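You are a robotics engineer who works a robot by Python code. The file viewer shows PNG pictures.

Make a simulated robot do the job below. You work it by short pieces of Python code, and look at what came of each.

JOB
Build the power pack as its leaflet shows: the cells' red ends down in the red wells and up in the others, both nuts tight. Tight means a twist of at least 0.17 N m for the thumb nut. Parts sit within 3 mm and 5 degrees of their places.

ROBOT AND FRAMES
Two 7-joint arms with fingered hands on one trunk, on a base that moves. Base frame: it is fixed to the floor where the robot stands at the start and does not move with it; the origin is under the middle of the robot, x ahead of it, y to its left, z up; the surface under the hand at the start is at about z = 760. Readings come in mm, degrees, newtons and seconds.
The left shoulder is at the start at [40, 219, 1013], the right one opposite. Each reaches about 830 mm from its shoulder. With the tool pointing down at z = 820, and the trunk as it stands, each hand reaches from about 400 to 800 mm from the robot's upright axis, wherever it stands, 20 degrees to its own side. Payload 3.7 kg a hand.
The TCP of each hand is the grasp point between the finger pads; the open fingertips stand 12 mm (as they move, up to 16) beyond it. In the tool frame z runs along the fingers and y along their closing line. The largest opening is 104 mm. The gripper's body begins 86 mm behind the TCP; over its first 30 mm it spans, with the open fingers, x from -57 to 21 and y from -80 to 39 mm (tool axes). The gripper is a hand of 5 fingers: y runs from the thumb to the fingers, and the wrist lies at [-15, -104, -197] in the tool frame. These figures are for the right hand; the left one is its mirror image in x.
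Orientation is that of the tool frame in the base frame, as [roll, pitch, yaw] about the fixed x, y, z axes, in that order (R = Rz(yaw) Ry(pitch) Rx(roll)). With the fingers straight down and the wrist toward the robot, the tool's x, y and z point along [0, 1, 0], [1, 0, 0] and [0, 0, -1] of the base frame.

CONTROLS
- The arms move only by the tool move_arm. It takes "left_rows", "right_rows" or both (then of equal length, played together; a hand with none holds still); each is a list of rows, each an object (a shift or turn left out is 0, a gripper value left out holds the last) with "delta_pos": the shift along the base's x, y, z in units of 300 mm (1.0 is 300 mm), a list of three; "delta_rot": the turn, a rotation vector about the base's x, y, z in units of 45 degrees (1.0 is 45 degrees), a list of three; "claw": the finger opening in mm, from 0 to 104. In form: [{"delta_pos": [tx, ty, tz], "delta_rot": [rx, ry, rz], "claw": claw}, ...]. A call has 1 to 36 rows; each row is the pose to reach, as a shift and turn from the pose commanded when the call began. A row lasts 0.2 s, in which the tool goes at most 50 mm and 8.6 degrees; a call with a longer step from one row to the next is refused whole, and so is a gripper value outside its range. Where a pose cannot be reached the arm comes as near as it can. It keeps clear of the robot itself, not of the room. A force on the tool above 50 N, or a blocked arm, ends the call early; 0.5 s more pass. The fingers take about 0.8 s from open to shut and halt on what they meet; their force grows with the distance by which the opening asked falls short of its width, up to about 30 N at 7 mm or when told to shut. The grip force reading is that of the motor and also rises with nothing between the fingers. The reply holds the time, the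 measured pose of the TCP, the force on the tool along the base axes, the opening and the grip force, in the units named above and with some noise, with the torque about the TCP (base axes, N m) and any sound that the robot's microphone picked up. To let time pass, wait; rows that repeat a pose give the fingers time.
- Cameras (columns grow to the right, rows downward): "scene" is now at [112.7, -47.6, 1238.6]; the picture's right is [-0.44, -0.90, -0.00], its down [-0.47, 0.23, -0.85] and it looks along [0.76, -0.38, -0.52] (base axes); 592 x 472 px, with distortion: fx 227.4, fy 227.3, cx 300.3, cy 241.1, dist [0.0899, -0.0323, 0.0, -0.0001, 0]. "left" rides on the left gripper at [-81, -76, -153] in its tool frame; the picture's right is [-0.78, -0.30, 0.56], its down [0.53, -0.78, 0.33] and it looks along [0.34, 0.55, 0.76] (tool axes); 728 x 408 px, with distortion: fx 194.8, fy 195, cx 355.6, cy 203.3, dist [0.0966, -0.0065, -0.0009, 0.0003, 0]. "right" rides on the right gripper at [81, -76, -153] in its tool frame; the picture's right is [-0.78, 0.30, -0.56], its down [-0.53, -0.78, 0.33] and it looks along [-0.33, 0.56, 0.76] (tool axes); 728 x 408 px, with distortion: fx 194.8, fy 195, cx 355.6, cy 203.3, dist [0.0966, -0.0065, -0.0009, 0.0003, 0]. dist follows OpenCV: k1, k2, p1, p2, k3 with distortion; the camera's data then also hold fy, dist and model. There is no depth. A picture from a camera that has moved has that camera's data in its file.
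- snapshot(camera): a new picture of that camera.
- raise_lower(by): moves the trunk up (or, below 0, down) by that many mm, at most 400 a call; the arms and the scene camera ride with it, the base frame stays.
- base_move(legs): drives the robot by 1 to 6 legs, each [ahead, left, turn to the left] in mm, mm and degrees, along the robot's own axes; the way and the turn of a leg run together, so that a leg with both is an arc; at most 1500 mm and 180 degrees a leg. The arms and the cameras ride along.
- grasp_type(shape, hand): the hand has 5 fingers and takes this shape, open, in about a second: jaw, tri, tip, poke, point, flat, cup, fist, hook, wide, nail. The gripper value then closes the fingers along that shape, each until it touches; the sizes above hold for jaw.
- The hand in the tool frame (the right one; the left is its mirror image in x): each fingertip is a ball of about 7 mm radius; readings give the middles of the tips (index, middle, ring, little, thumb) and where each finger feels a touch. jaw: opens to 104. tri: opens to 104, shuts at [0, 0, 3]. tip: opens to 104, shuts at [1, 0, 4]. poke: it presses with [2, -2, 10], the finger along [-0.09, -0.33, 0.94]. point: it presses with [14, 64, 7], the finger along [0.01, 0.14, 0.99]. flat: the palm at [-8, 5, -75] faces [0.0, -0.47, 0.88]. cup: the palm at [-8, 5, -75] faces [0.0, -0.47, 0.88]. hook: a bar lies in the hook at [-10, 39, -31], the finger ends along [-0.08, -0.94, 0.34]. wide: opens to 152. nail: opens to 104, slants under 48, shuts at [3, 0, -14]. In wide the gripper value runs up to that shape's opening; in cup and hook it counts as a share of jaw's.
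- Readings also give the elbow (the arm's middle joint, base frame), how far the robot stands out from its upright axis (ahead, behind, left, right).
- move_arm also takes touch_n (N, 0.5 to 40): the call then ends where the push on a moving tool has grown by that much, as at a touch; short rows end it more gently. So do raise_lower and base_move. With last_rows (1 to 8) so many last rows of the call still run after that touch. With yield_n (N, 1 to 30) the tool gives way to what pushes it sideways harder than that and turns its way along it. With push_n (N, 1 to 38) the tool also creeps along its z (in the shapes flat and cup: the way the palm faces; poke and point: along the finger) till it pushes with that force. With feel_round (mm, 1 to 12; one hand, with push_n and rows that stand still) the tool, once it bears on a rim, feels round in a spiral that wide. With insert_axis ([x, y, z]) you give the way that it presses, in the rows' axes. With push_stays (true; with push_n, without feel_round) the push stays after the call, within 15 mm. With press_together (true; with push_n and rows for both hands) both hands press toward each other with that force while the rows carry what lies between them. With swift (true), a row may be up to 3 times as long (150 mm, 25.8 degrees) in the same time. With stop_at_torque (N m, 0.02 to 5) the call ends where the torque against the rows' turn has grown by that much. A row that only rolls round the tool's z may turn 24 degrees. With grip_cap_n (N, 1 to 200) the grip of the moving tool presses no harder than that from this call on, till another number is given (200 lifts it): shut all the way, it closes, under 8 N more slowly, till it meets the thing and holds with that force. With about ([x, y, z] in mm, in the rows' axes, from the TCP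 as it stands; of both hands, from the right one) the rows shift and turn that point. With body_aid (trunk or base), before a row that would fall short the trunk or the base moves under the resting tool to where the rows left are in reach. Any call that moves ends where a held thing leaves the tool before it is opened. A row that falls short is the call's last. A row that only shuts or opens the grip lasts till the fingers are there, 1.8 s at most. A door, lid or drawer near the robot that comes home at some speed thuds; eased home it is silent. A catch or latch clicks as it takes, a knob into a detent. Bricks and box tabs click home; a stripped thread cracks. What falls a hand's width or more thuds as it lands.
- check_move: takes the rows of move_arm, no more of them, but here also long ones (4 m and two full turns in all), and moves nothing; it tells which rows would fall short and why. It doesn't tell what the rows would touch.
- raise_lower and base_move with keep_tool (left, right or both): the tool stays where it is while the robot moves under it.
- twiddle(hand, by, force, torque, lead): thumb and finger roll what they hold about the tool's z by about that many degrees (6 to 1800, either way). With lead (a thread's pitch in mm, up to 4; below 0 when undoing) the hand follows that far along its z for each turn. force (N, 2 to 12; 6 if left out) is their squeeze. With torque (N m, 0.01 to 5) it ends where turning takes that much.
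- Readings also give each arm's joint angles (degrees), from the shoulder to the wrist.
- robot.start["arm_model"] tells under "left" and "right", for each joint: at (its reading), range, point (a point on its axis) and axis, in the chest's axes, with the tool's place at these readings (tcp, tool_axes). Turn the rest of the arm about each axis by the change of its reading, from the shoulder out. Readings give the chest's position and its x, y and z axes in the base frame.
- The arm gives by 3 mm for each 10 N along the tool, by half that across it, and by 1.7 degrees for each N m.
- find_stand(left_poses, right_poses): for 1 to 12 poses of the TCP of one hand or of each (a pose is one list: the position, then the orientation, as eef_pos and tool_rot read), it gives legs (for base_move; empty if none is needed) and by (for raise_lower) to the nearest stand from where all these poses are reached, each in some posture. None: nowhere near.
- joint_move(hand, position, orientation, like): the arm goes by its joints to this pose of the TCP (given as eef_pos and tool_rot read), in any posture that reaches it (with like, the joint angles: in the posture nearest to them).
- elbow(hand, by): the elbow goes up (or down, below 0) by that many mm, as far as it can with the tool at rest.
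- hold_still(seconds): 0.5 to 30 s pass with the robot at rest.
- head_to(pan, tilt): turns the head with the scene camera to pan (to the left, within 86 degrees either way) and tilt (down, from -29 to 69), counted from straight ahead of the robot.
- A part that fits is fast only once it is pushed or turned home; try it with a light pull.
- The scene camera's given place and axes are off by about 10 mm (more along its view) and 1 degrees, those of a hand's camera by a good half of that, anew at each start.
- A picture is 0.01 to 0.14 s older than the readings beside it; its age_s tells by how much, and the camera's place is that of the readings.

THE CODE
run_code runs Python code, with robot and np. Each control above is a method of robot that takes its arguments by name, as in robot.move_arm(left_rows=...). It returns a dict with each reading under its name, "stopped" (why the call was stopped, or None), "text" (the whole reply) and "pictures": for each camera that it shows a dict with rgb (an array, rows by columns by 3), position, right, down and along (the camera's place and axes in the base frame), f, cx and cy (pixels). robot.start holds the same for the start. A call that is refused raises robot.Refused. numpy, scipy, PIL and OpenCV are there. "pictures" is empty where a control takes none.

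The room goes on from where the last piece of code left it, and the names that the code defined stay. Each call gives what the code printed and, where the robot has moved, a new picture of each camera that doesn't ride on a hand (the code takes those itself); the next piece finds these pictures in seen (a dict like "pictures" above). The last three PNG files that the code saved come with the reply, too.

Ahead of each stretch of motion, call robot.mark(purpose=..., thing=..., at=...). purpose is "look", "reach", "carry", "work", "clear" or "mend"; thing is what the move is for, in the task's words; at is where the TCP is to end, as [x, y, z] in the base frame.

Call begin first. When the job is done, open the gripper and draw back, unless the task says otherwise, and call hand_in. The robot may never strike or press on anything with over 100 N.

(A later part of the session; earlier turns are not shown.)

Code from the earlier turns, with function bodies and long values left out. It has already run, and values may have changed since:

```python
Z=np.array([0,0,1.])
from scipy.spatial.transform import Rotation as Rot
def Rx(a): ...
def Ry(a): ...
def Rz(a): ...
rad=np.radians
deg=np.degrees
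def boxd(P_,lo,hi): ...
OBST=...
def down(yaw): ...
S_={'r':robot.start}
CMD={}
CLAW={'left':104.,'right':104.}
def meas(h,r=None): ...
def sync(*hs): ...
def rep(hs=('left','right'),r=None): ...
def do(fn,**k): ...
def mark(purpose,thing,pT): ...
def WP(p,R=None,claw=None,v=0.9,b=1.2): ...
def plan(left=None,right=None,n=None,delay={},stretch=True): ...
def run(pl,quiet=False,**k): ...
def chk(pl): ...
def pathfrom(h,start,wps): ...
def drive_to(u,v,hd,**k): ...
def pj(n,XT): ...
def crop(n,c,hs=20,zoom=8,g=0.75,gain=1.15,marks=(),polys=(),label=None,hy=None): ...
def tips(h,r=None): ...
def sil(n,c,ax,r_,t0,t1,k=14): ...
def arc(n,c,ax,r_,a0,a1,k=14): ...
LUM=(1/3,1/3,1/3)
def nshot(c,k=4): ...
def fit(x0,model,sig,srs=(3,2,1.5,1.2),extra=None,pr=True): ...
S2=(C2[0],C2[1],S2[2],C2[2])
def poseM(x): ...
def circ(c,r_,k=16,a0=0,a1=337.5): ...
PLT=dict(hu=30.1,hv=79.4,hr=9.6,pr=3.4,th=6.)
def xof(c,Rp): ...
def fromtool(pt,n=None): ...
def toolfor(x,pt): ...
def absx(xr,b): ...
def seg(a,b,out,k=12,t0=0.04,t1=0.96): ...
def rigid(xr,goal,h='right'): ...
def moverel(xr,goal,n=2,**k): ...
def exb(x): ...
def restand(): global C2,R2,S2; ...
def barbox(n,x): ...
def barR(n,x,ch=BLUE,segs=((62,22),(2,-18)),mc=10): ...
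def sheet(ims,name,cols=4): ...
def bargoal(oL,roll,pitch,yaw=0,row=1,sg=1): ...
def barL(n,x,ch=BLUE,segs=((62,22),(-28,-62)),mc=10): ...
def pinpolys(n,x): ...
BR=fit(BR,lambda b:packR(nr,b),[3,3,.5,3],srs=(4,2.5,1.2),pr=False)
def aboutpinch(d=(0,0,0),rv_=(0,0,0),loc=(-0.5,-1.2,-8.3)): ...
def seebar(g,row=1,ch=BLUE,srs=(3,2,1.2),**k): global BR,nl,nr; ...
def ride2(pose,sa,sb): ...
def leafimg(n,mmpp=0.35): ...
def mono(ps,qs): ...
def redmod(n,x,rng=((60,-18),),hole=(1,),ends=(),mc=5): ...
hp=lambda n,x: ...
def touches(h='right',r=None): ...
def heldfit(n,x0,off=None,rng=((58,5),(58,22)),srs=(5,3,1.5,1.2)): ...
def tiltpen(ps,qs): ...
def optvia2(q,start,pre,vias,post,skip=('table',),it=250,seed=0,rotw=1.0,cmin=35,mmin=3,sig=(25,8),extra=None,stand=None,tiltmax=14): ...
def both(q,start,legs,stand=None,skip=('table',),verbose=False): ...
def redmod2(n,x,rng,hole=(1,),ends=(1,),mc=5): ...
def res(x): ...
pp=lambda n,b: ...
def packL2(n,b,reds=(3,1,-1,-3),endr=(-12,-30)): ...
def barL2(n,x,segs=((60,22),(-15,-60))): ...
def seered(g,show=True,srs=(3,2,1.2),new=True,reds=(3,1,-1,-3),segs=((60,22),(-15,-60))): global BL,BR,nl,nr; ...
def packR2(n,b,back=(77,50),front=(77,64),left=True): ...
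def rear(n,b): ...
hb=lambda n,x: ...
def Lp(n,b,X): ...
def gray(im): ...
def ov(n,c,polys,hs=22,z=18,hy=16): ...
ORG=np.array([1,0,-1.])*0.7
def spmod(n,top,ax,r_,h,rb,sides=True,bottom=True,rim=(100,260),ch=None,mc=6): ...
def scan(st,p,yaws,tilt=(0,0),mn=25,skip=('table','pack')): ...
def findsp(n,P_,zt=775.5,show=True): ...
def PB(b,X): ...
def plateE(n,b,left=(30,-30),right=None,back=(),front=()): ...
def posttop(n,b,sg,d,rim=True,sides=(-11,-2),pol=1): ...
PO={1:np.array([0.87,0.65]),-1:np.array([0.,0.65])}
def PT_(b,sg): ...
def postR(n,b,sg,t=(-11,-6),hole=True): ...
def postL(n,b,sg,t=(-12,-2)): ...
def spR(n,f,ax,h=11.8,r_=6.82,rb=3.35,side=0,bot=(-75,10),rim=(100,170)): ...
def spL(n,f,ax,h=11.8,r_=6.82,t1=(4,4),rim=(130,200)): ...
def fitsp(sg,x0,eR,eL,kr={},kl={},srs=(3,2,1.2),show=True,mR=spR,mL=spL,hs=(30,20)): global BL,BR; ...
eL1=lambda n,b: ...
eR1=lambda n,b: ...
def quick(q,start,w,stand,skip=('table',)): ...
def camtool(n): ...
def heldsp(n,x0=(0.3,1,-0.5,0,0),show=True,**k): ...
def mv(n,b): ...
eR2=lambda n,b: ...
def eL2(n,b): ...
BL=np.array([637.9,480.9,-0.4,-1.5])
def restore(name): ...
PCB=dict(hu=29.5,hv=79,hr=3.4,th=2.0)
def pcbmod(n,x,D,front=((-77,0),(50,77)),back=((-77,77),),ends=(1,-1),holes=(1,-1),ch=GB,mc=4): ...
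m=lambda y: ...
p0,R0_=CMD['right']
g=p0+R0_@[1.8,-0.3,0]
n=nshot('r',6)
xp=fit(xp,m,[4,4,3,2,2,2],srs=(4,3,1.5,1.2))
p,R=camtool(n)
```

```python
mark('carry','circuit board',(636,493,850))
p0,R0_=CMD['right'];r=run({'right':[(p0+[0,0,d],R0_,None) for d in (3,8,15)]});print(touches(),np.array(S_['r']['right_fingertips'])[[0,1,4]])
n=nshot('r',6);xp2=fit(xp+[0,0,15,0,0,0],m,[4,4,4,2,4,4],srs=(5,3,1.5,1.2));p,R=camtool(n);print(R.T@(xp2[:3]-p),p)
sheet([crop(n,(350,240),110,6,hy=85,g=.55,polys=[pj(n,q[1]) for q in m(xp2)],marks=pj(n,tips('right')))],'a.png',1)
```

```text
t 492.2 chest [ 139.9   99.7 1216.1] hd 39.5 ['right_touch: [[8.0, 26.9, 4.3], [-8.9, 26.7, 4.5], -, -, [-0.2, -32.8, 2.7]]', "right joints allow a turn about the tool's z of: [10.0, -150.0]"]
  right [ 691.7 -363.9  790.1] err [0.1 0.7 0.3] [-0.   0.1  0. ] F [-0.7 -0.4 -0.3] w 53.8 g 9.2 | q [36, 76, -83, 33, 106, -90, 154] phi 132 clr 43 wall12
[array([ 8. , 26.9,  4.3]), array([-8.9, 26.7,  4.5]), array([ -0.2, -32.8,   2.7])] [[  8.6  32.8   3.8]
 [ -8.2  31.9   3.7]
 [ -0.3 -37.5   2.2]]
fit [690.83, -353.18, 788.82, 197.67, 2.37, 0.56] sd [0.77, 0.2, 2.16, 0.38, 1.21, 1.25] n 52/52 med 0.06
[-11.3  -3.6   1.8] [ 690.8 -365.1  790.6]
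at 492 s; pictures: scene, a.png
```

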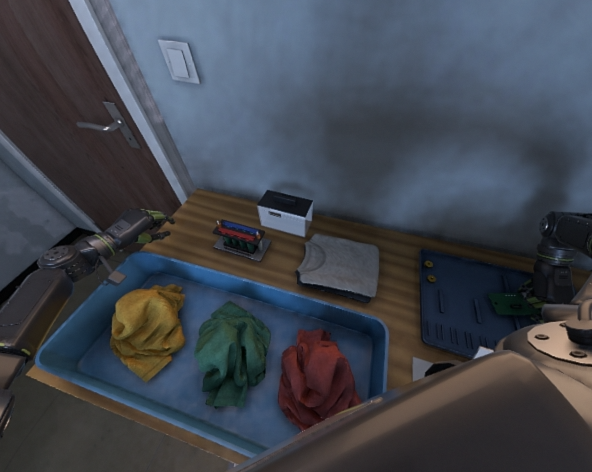

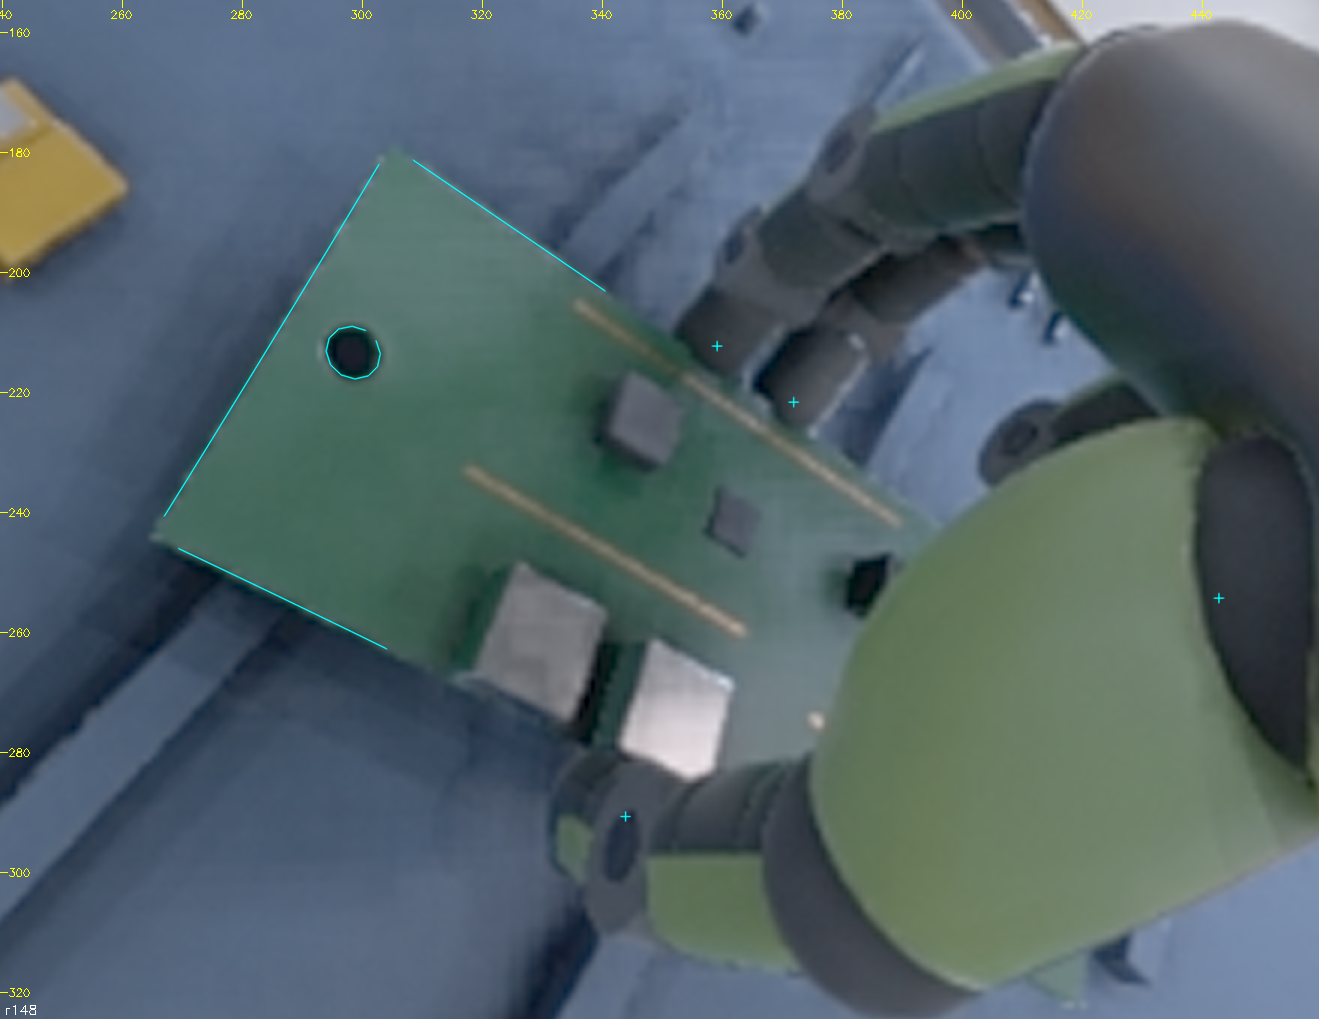

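```python
p,R=camtool(n);c,Rq=poseM(xp2);PT=(R.T@(c-p),R.T@Rq);print(PT[0],Rot.from_matrix(down(0)@PT[1]).as_euler('xyz',degrees=True))
S5=(140,140,39.7,1217);st5=ride2(CMD['right'],S2,S5)
gx=np.array([636.8,482.3,860.7+2+10,-0.8,0,0]);pt,Rt=toolfor(gx,PT);print(pt)
q0=np.array(S_['r']['right_joint angles']);pre=[WP(st5[0]+[0,5,35],st5[1],v=.5,b=.3)];post=[WP((640,400,900),Rt,b=.6),WP(pt+[0,-6,18],Rt,v=.7,b=.4),WP(pt,Rt,v=.35)]
def pcbpen(ps,qs):
    c=0
    for a in ps:
        P_=a[0]+np.array([[x,y,4] for x in (-90,-10,68) for y in (-34,27)])@a[1].T
        for k in ('cover','handle','shirt','pack','bin'): c=max(c,(22 if k!='pack' else 8)-boxd(P_,*OBST[k]).min())
    return c
wg=optvia2(q0,st5,pre,[((680,-220,835),down(-120)),((660,130,845),down(-25))],post,it=150,mmin=7,cmin=40,stand=S5,extra=pcbpen,tiltmax=8)
both(q0,st5,[('go',wg)],stand=S5);print(pcbpen(pathfrom('right',st5,wg),None))
```

```text
[-11.3  -3.6   1.8] [2.5 1.  0.6]
[640.6 493.6 874.1]
cost 30.7 [27, 'clr 40 m 7 err 0.1 dq 11 phi 80', 'clr 40 m 8 err 0.1 dq 11 phi 83'] [[678, -234, 809, 0, -1, 2], [662, 137, 834, -1, 0, -17]]
go       sim right 27 rows: clr 40 wall12 @0 lim 7@18 err 0.1 dq 11 end [72, 1, -88, 55, 37, -88, 98] phi 80
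go       sim right 27 rows: clr 40 wall12 @0 lim 2@16 err 0.1 dq 11 end [73, 1, -91, 55, 39, -87, 99] phi 83
3.4326845298278386
at 492 s; pictures: none, as the robot has not moved
```

```python
r=drive_to(140,139,39.7);restand();print(S2,touches(),S_['r']['right_width'])
wg[0]['p']=CMD['right'][0]+[0,5,30];wg[0]['R']=CMD['right'][1];wg[1]['p'][2]=822;wg[2]['p'][2]=842
both(S_['r']['right_joint angles'],CMD['right'],[('go',wg)]);pl=plan(right=wg);chk(pl)
assert len(touches())==3 and max(t[2] for t in touches())<6
r=run(pl);print(touches())
nr=nshot('r',6);nl=nshot('l',6);xa=fromtool(PT);print(xa)
def pcbbox(n,x):
    c,R=poseM(x);T=lambda X:c+np.array(X,float)@R.T;hu,hv=PCB['hu'],PCB['hv']
    return [pj(n,X) for X in [T(np.concatenate([np.linspace(a,b,8) for a,b in zip([[hu,hv,0],[-hu,hv,0],[-hu,-hv,0],[hu,-hv,0]],[[-hu,hv,0],[-hu,-hv,0],[hu,-hv,0],[hu,hv,0]])]))]+[T(circ([0,s*70,0],3.5,12,0,360)[0]) for s in (1,-1)]]
sheet([crop(nr,pj(nr,[630,520,860])[0],90,7,hy=65,g=0.55,polys=pcbbox(nr,xa)),crop(nl,pj(nl,[628,475,856])[0],90,7,hy=70,g=0.55,polys=pcbbox(nl,xa))],'a.png',1)
```

```text
(np.float64(144.44330471099934), np.float64(142.75199376599053), np.float64(39.726988490334165), np.float64(1217.1)) [array([ 7.9, 28.4,  4.5]), array([-9.2, 26.6,  3.6]), array([ -0.4, -32.9,   2.9])] 53.8
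go       sim right 27 rows: clr 37 wall12 @0 lim 6@18 err 0.2 dq 11 end [71, 2, -87, 56, 36, -89, 99] phi 79
go       sim right 27 rows: clr 37 wall12 @0 lim 2@16 err 0.2 dq 11 end [74, 2, -93, 56, 41, -88, 101] phi 86
27 rows; every row is in reach
t 499.8 chest [ 142.7  145.9 1217.9] hd 39.7 ['right_touch: [[8.8, 26.5, 3.9], [-9.1, 26.9, 2.5], -, -, [-0.2, -32.5, 3.3]]', "right joints allow a turn about the tool's z of: [30.0, -130.0]"]
  right [638.4 495.8 875.7] err [-2.2  2.2  1.6] [-0.1 -0.3 -0. ] F [-1.3  0.3 -0.1] w 53.2 g 9.1 | q [72, 2, -87, 57, 36, -90, 99] phi 80 clr 64 pack15
[array([ 8.8, 26.5,  3.9]), array([-9.1, 26.9,  2.5]), array([ -0.2, -32.5,   3.3])]
[634.6 484.5 874.3  -0.8  -0.1  -0.3]
at 500 s; pictures: scene, a.png
```

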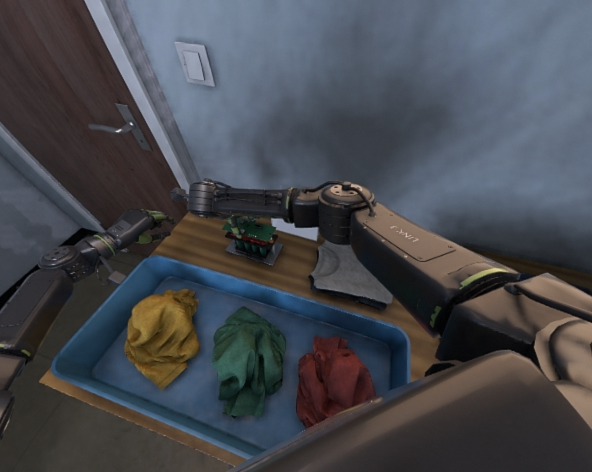

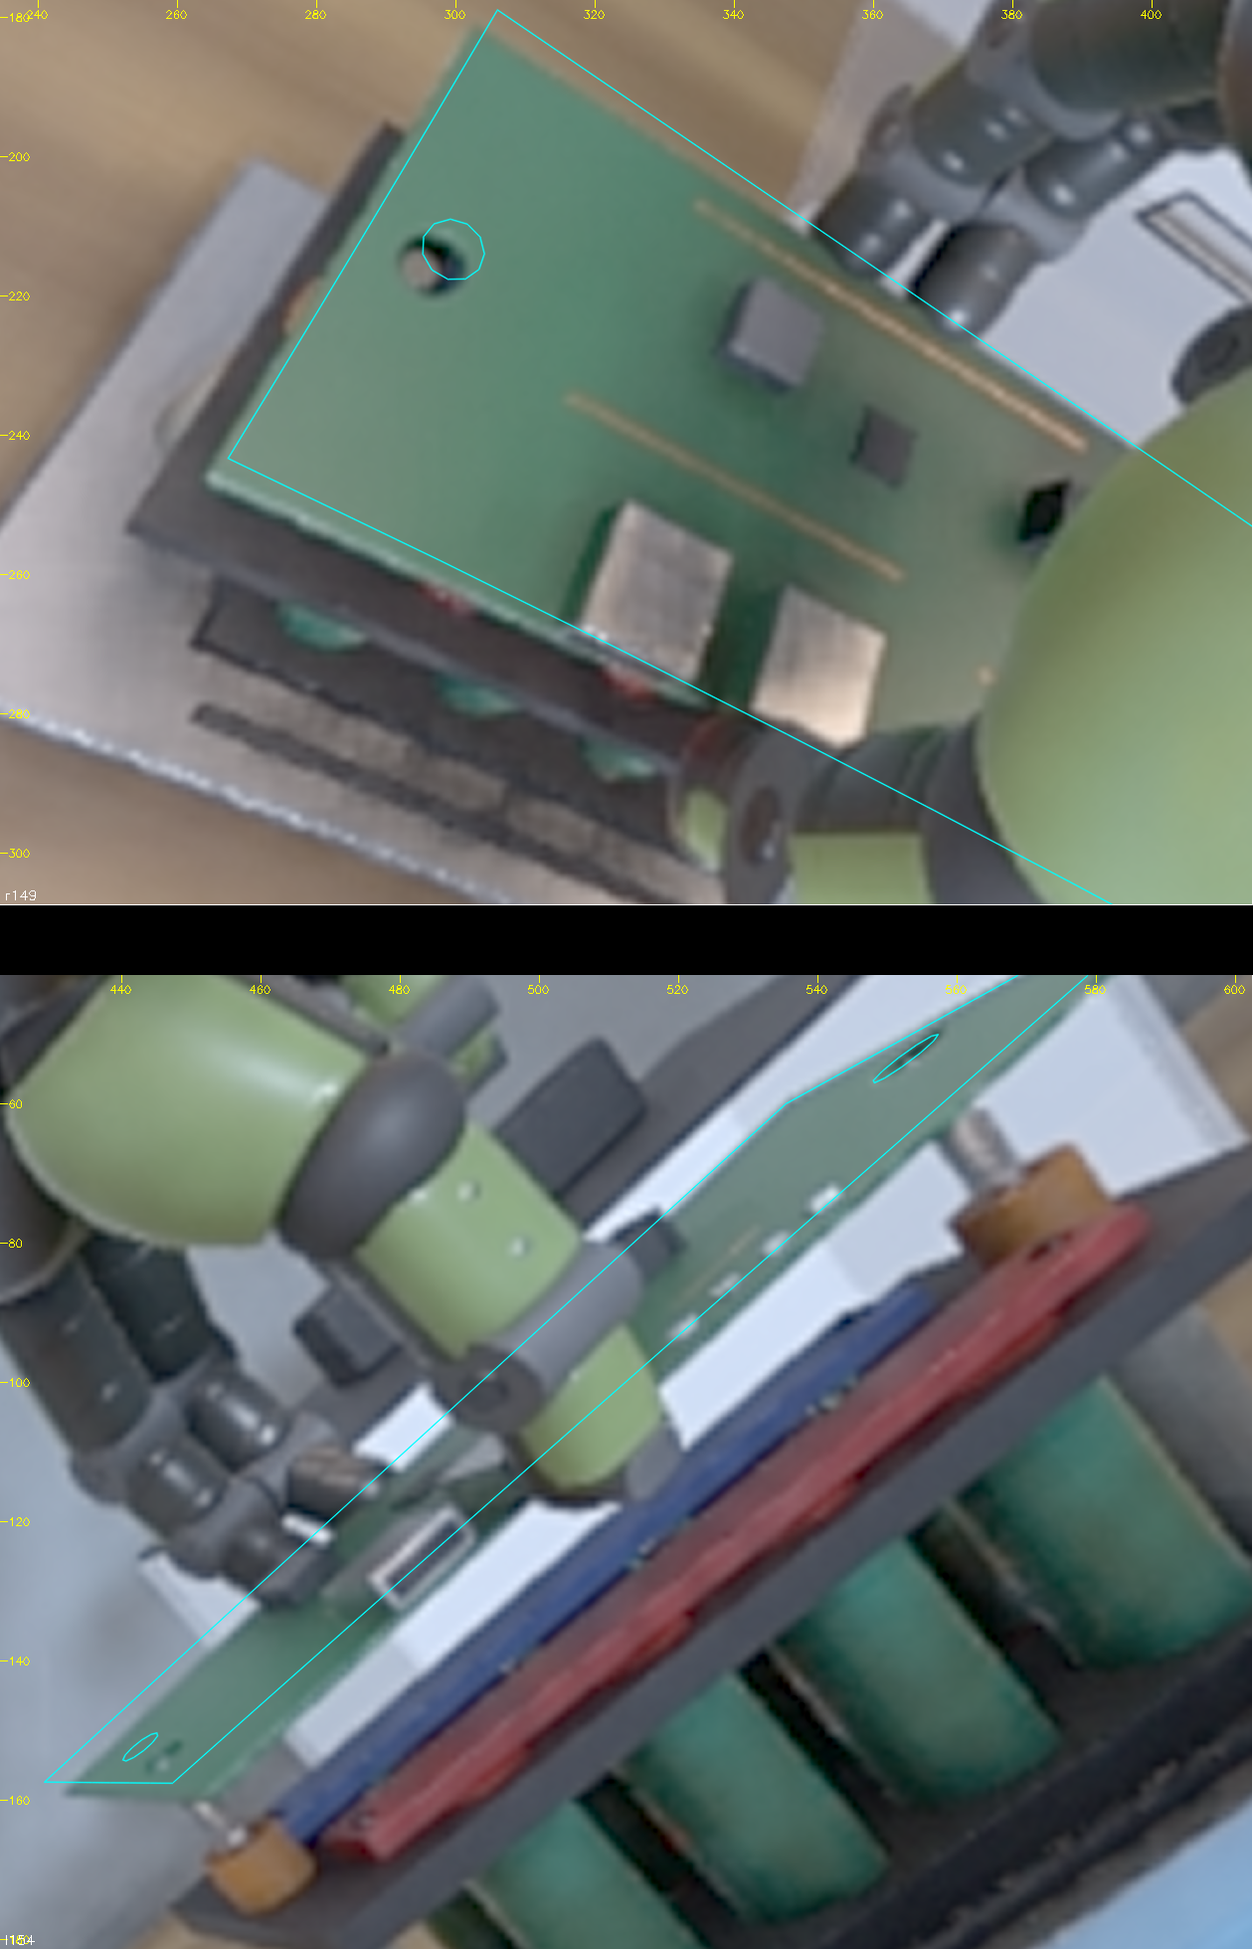

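```python
GR2=(-0.5,1,-0.5)
def pcbL(n,x,front=((77,48),(-12,-77)),back=((77,55),(-45,-77)),holes=(1,-1)):
    c,R=poseM(x);T=lambda X:c+X@R.T;hu,hv,th=PCB['hu'],PCB['hv'],PCB['th'];o=[]
    def add(s,ch,pol,mc): o.append((n,T(s[0]),T(s[1]),ch,pol,mc))
    for a,b in front: add(seg([-hu,a,-th],[-hu,b,-th],[0,0,-1],14),GR2,1,4)
    for a,b in back: add(seg([hu,a,0],[hu,b,0],[0,0,1],10),GR2,1,4)
    add(seg([hu,hv,-th],[-hu,hv,-th],[0,1,-1],12),GR2,1,4);add(seg([hu,-hv,0],[-hu,-hv,0],[0,-1,1],14),GR2,1,4)
    return o
def pcbR(n,x): return pcbmod(n,x,PCB,front=((48,77),),back=((32,77),),ends=(1,),holes=(1,),ch=GR2)
def eR3(n,b): return plateE(n,b,left=(28,-30),front=((77,66),))
def eL3(n,b,t=(-11,-4)): return packL2(n,b,reds=(),endr=(-20,-30))+[(n,X,Xo,LUM,-1,15) for X,Xo in sil(n,PT_(b,-1),Z,2.9,*t,14)]
def seepcb(g,new=True,srs=(3,2,1.2),show=True,eR=eR3,eL=eL3,kl={}):
    global nr,nl,BR,BL
    if new: nr=nshot('r',6);nl=nshot('l',6)
    BR=fit(BR,lambda b:eR(nr,b),[3,3,.2,1],srs=(4,2.5,1.2),pr=False);BL=fit(BL,lambda b:eL(nl,b),[2,2,.2,2],srs=(4,2.5,1.2),pr=False)
    m=lambda y:pcbR(nr,absx(y[:6],y[6:10]))+eR(nr,y[6:10])+pcbL(nl,absx(y[:6],y[10:14]),**kl)+eL(nl,y[10:14])
    y=fit(np.r_[g,BR,BL],m,[4,4,4,3,4,4]+[3,3,.3,2]+[1,1,.2,1],srs=srs,pr=False,extra=lambda y:[(y[8]-y[12])/0.3])
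    BR=y[6:10];BL=y[10:14];c,R=poseM(y[:6]);o={sg:c+R@[0,70*sg,-2]-[PO[sg][0],70*sg+PO[sg][1],860.7] for sg in (1,-1)}
    print('rel',y[:6].round(2).tolist(),'BR',BR.round(1),'BL',BL.round(1));print(' hole-post L',o[1].round(2).tolist(),'R',o[-1].round(2).tolist())
    if show:
        M=m(y);pc=lambda n,b:[pj(n,circ(PT_(b,s),2.3,12,0,360)[0]) for s in (1,-1)]
        sheet([crop(nr,pj(nr,[630,535,860])[0],70,9,hy=50,g=0.55,polys=[pj(nr,q[1]) for q in M if q[0]==nr]+pc(nr,BR)),crop(nl,pj(nl,[628,475,860])[0],85,7,hy=70,g=0.55,polys=[pj(nl,q[1]) for q in M if q[0]==nl]+pc(nl,BL)+pcbbox(nl,absx(y[:6],BL))[1:])],'a.png',1)
    return y[:6],o
BR=np.array([636.6,483,-.3,0]);BL=np.array([638.3,479,-.2,-2.6])
xr,o=seepcb([-1.5,1.5,873.5,0,-1,0],new=False,srs=(5,3,2,1.2))
```

```text
rel [-0.88, 0.79, 867.9, 0.04, -1.65, -0.9] BR [635.  484.2  -0.4   4.6] BL [639.3 479.8  -0.4   3.1]
 hole-post L [-1.73, 0.05, 3.18] R [-0.12, 0.59, 7.21]
at 500 s; pictures: a.png
```

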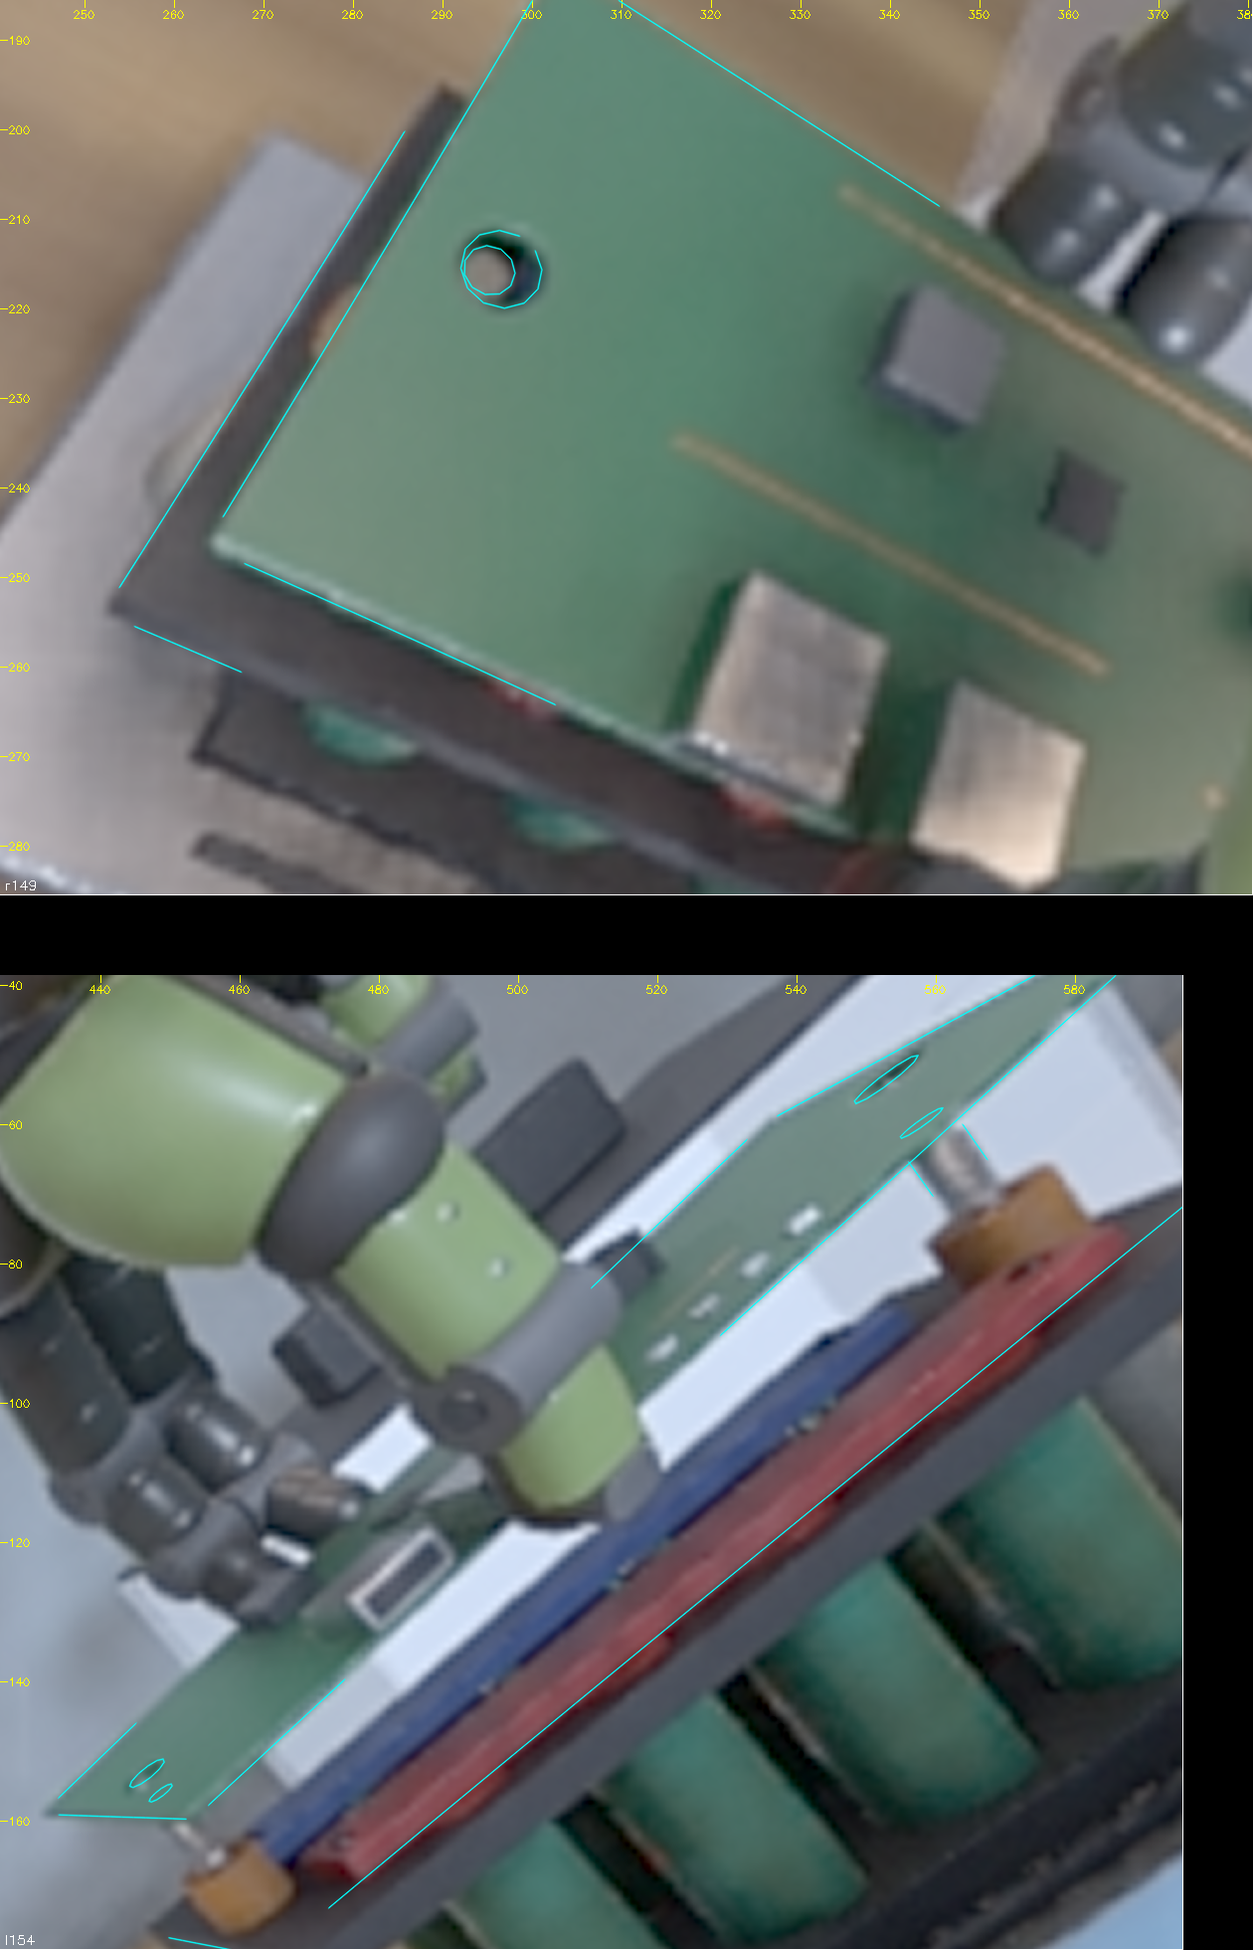

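```python
def spacersL(n,b,top=True):
    o=[]
    for sg in (1,-1):
        f=PT_(b,sg)-[0,0,25.2];S_1=sil(n,f,Z,6.85,*((1,10) if sg==1 else (7,11)),6);o+=[(n,X,Xo,ORG,1,8) for X,Xo in S_1]
        if sg==1: X,Xo=arc(n,f,Z,6.85,-70,70,10);o.append((n,X,Xo-Z,ORG,1,8))
        if top and sg==-1:
            for a in ((100,135),(225,260)): X,Xo=arc(n,f+Z*12,Z,6.85,*a,5);o.append((n,X,Xo+Z,ORG,1,8))
    return o
def plateL(n,b):
    T=lambda X:PB(b,X);hu,hv=PLT['hu'],PLT['hv'];o=[]
    def add(s,ch,pol,mc): o.append((n,T(s[0]),T(s[1]),ch,pol,mc))
    add(seg([-hu,50,-8],[-hu,-45,-8],[0,0,-1],30),GR2,-1,8);add(seg([-20,-hv,0],[-30,-hv,0],[0,-1,1],8),LUM,-1,8);add(seg([hu,hv,-8],[-hu,hv,-8],[0,1,-1],10),LUM,-1,8)
    return o
def eL3(n,b,t=(-11,-4),top=True): return spacersL(n,b,top)+plateL(n,b)+([(n,X,Xo,LUM,-1,15) for X,Xo in sil(n,PT_(b,-1),Z,2.9,*t,14)] if t else [])
BR=np.array([636.6,483,-.3,0]);BL=np.array([638.3,479,-.2,-2.6])
xr,o=seepcb([-1.5,1.5,873,0,-1.6,-1],new=False,srs=(4,3,2,1.2),eL=eL3)
```

```text
rel [-1.76, 1.14, 872.8, 0.29, -1.52, -0.71] BR [635.8 483.9  -0.5   0. ] BL [637.9 481.   -0.5  -1.1]
 hole-post L [-2.94, 0.42, 8.25] R [-0.7, 0.95, 11.95]
at 500 s; pictures: a.png
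```

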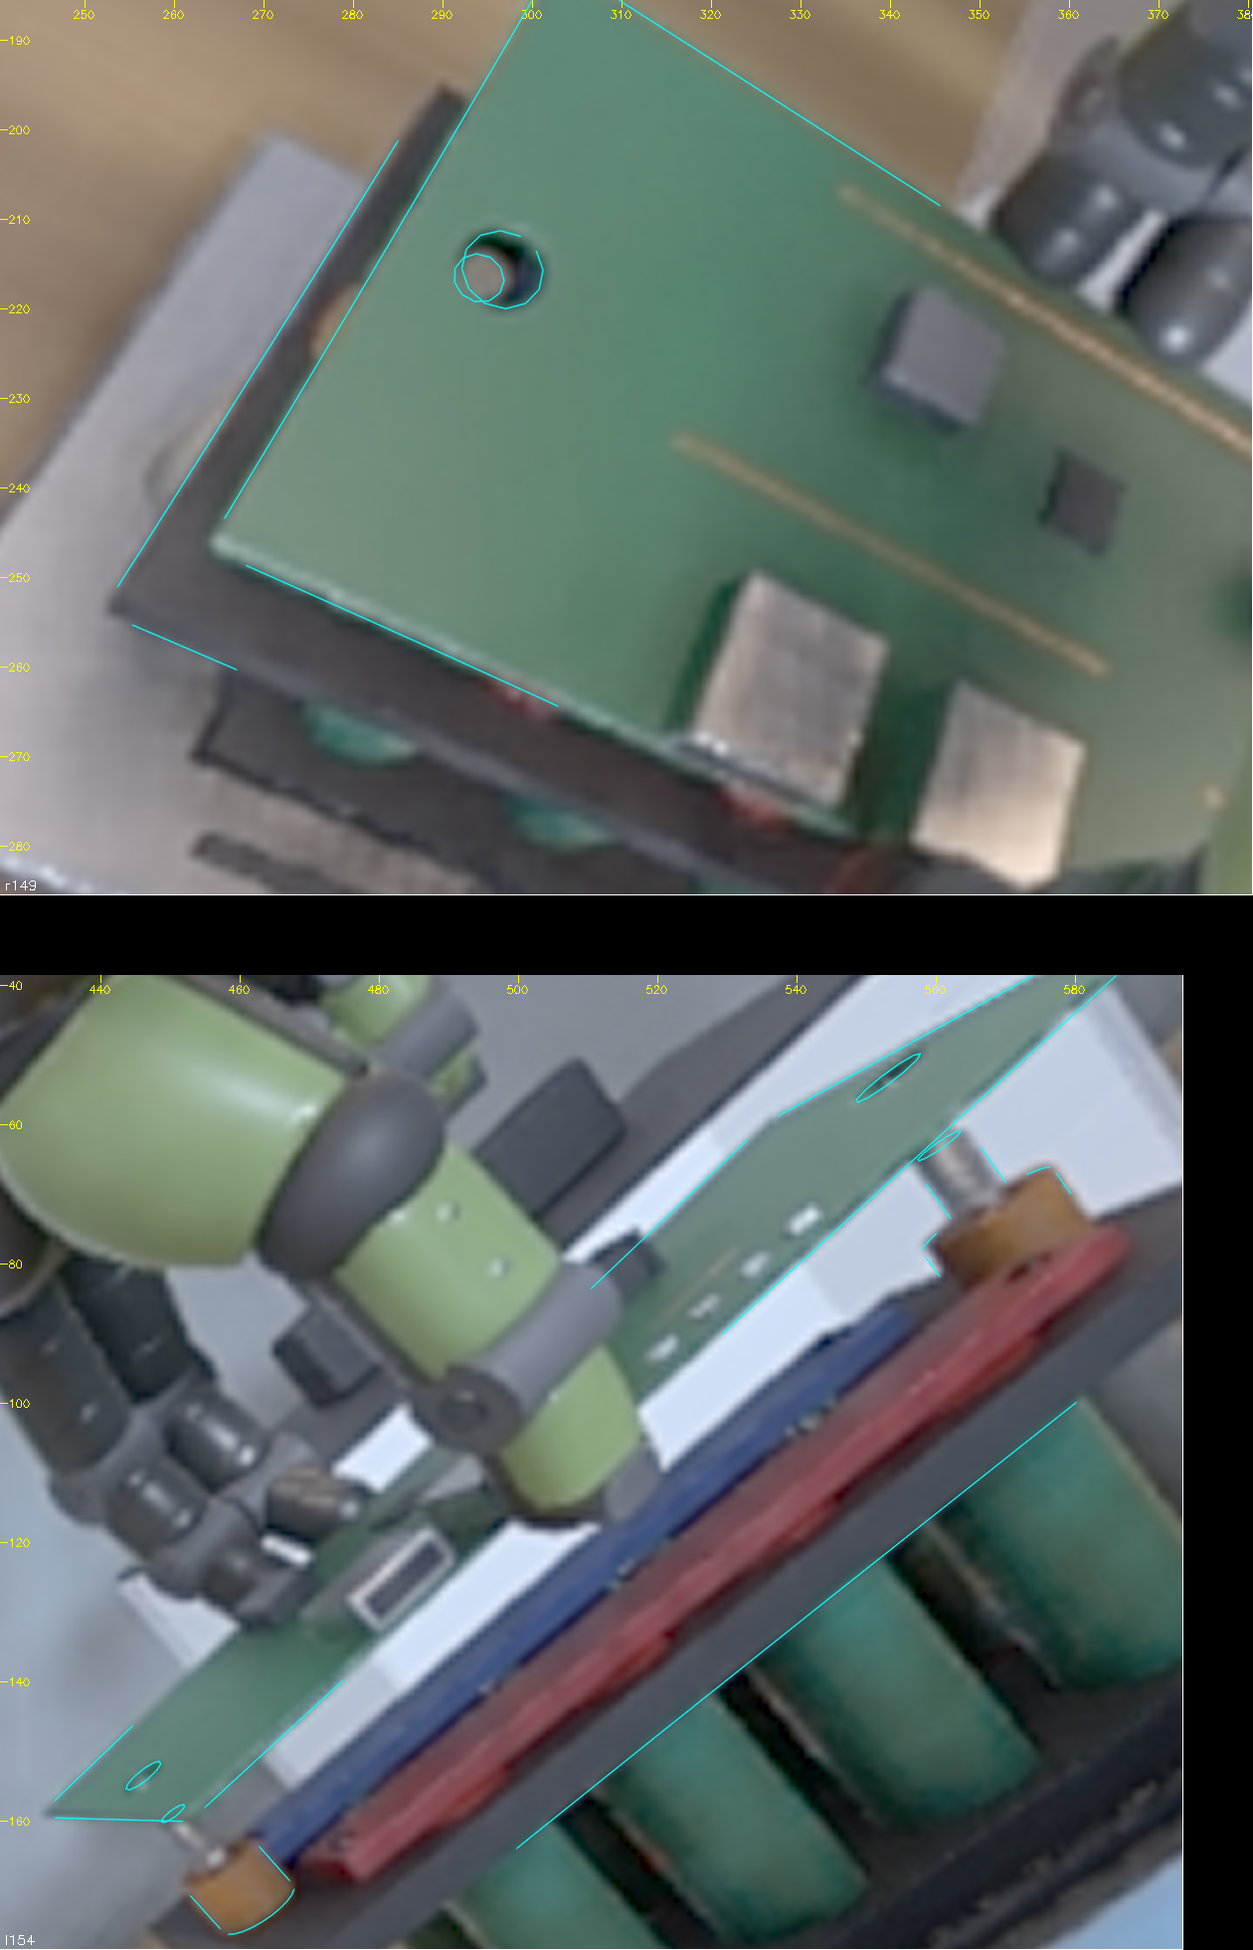

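```python
YP=-deg((PO[1][0]-PO[-1][0])/140)
def pcbgoal(oL,roll,pitch=0,dy=0):
    R=Rz(rad(YP+dy))@Rx(rad(roll))@Ry(rad(pitch));return xof(np.array([PO[1][0],70+PO[1][1],860.7])+oL-R@[0,70,-2],R)
g=pcbgoal([0.3,-0.45,2.3],-1.3,-0.4,-0.1);moverel(xr,g,2);print(touches())
def eR3(n,b): return plateE(n,b,left=(28,-30),front=((77,66),))+[(n,*circ(PT_(b,1),2.25,12,0,330),LUM,1,12)]
xr,o=seepcb(g,eR=lambda n,b:plateE(n,b,left=(28,-30),front=((77,66),)),eL=lambda n,b:eL3(n,b,t=(-11,-7)))
sheet([crop(nr,pj(nr,PT_(BR,1))[0],12,25,g=.6,gain=1.1,polys=[pj(nr,circ(PT_(BR,1),2.3,12,0,360)[0])]+pcbbox(nr,absx(xr,BR))[1:2])],'b.png',1)
```

```text
t 501.2 chest [ 142.8  145.8 1217.9] hd 39.7 ['right_touch: [[8.7, 26.9, 4.6], [-8.9, 27.1, 2.5], -, -, [0.4, -32.8, 3.3]]', "right joints allow a turn about the tool's z of: [30.0, -130.0]"]
  right [642.7 492.5 868.8] err [-0.2 -0.2  0.9] [-0.3 -0.   0.3] F [-0.3  0.2 -0.4] w 53.3 g 8.6 | q [71, 2, -87, 56, 36, -89, 100] phi 79 clr 58 pack15
[array([ 8.7, 26.9,  4.6]), array([-8.9, 27.1,  2.5]), array([  0.4, -32.8,   3.3])]
rel [1.2, -1.22, 866.11, -1.1, -1.37, -0.53] BR [635.  481.7  -0.6  -0.1] BL [638.2 480.7  -0.7  -1.3]
 hole-post L [1.71, -1.95, 1.74] R [0.56, -1.4, 5.08]
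at 501 s; pictures: scene, a.png, b.png
```

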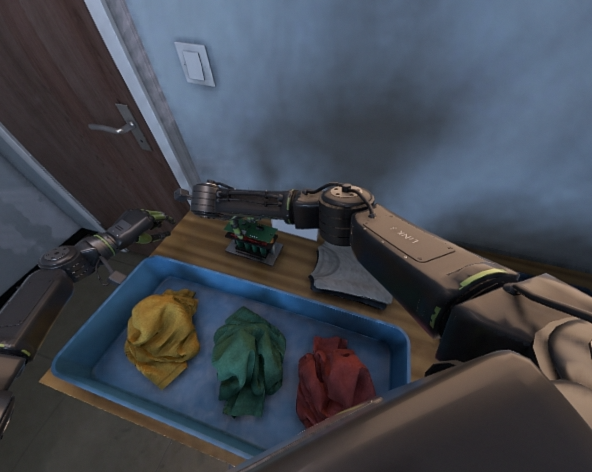

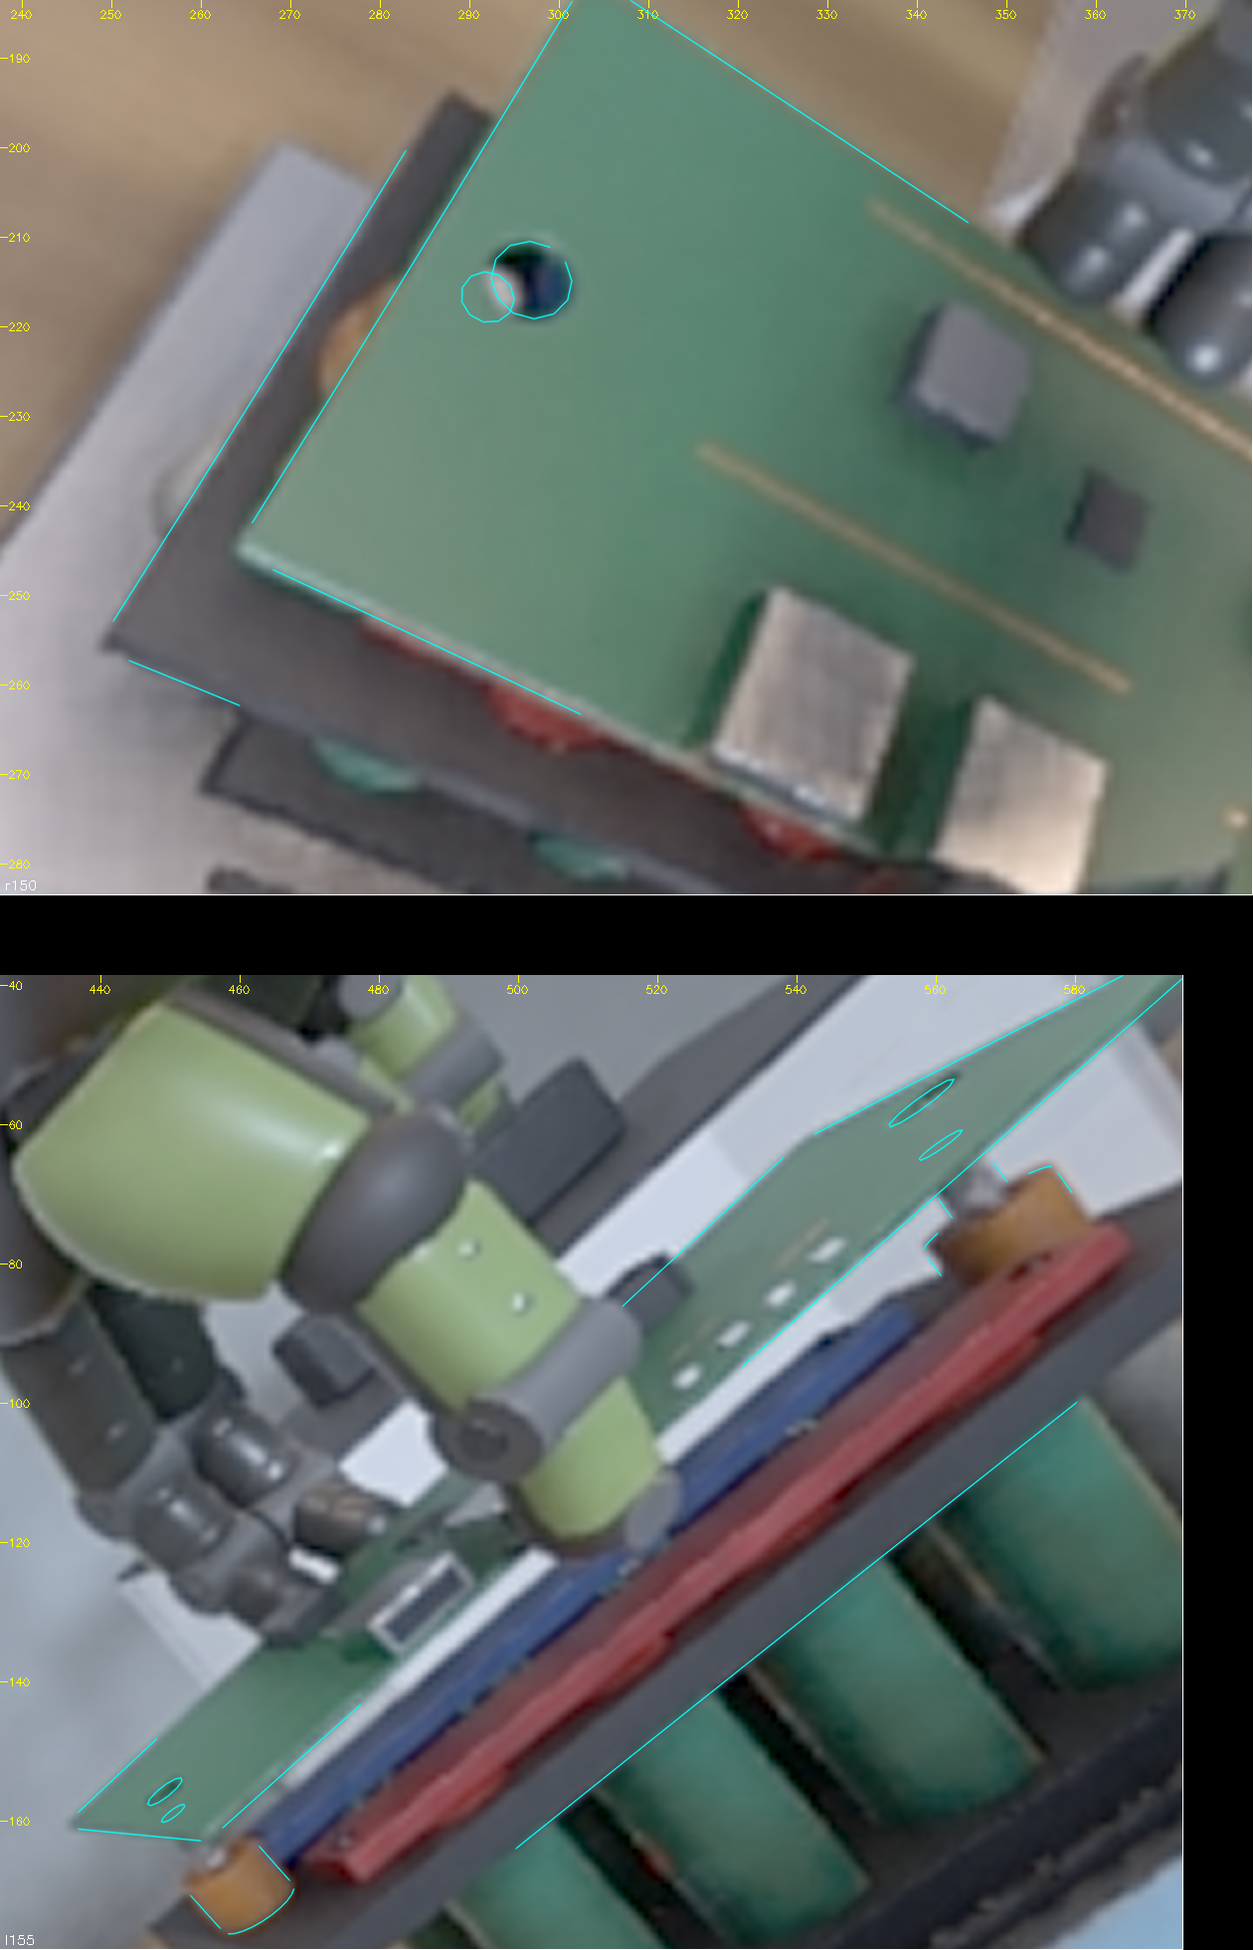

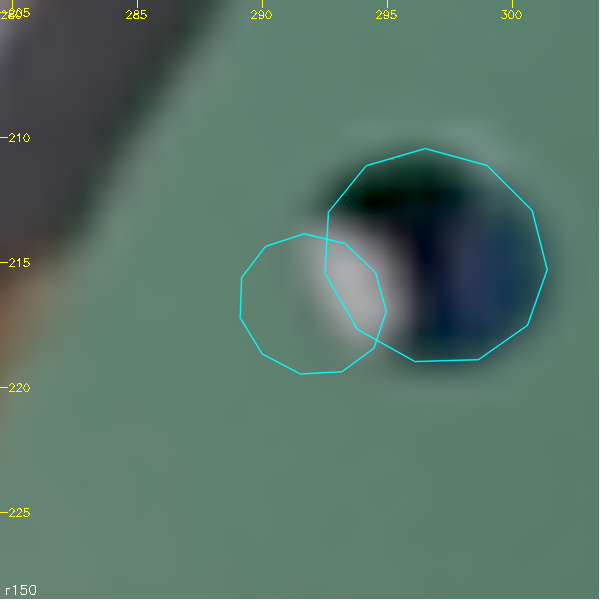

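```python
g=pcbgoal([0.25,-0.2,2.0],-1.2,-0.5,-0.1);moverel(xr,g,2);print(touches())
xr,o=seepcb(g,eR=lambda n,b:plateE(n,b,left=(28,-30),front=((77,66),)),eL=lambda n,b:eL3(n,b,t=(-11,-7)),show=False)
sheet([crop(nr,pj(nr,PT_(BR,1))[0],12,25,g=.6,gain=1.1,polys=[pj(nr,circ(PT_(BR,1),2.3,12,0,360)[0])]+pcbbox(nr,absx(xr,BR))[1:2])],'b.png',1)
```

```text
t 501.8 chest [ 142.8  145.8 1217.9] hd 39.7 ['right_touch: [[9.0, 26.9, 4.3], [-8.3, 26.5, 3.3], -, -, [0.2, -32.6, 2.9]]', "right joints allow a turn about the tool's z of: [30.0, -130.0]"]
  right [641.1 493.2 868. ] err [-0.8 -1.3  0. ] [-0.4 -0.  -0.1] F [0.9 0.2 0.4] w 53.3 g 9.2 | q [71, 2, -87, 56, 36, -89, 99] phi 79 clr 58 pack15
[array([ 9. , 26.9,  4.3]), array([-8.3, 26.5,  3.3]), array([  0.2, -32.6,   2.9])]
rel [0.24, 0.02, 865.76, -0.89, -1.29, -0.46] BR [636.  482.4  -0.7   0. ] BL [638.3 480.7  -0.7  -1.3]
 hole-post L [0.49, -0.7, 1.49] R [-0.14, -0.17, 4.64]
at 502 s; pictures: scene, b.png
```

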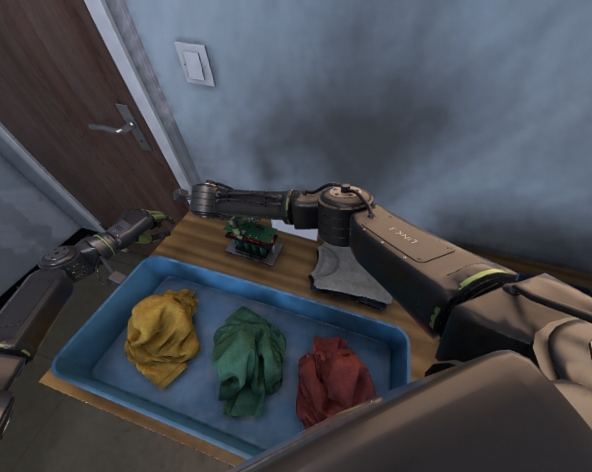

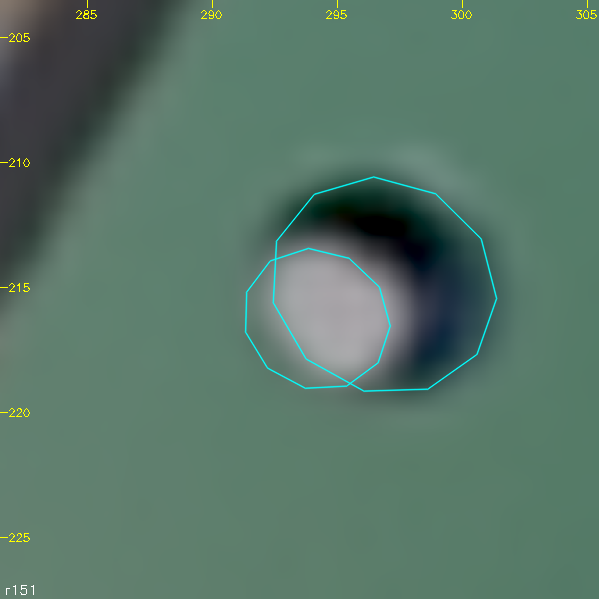

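```python
gs=[pcbgoal([0.3,-0.3,z],ro,-0.46,-0.2) for z,ro in ((0.3,-1.29),(-1.7,-1.29),(-4.2,-1.1),(-7,-0.6),(-10.5,0),(-14,0))]
z0=meas('right')[0][2];r=run({'right':[rigid(xr,g_)+(None,) for g_ in gs]},touch_n=2.5);print(z0-meas('right')[0][2],touches())
nr=nshot('r',6);nl=nshot('l',6)
sheet([crop(nr,pj(nr,[630,535,850])[0],70,9,hy=50,g=0.55),crop(nl,pj(nl,[628,475,850])[0],85,7,hy=70,g=0.55)],'a.png',1)
```

```text
t 503.5 chest [ 142.5  145.6 1217.9] hd 39.7 ['right_touch: [[9.1, 27.3, 3.8], [-8.9, 27.0, 2.9], -, -, [-0.2, -33.1, 3.3]]', "right joints allow a turn about the tool's z of: [30.0, -130.0]"]
  right [640.9 494.3 854.4] err [-0.8 -0.4  3.2] [-0.3 -0.1  0. ] F [-0.7  1.   1.9] w 53.3 g 8.8 | q [70, 2, -87, 56, 34, -87, 101] phi 79 clr 43 pack15
13.600000000000023 [array([ 9.1, 27.3,  3.8]), array([-8.9, 27. ,  2.9]), array([ -0.2, -33.1,   3.3])]
at 504 s; pictures: scene, a.png
```

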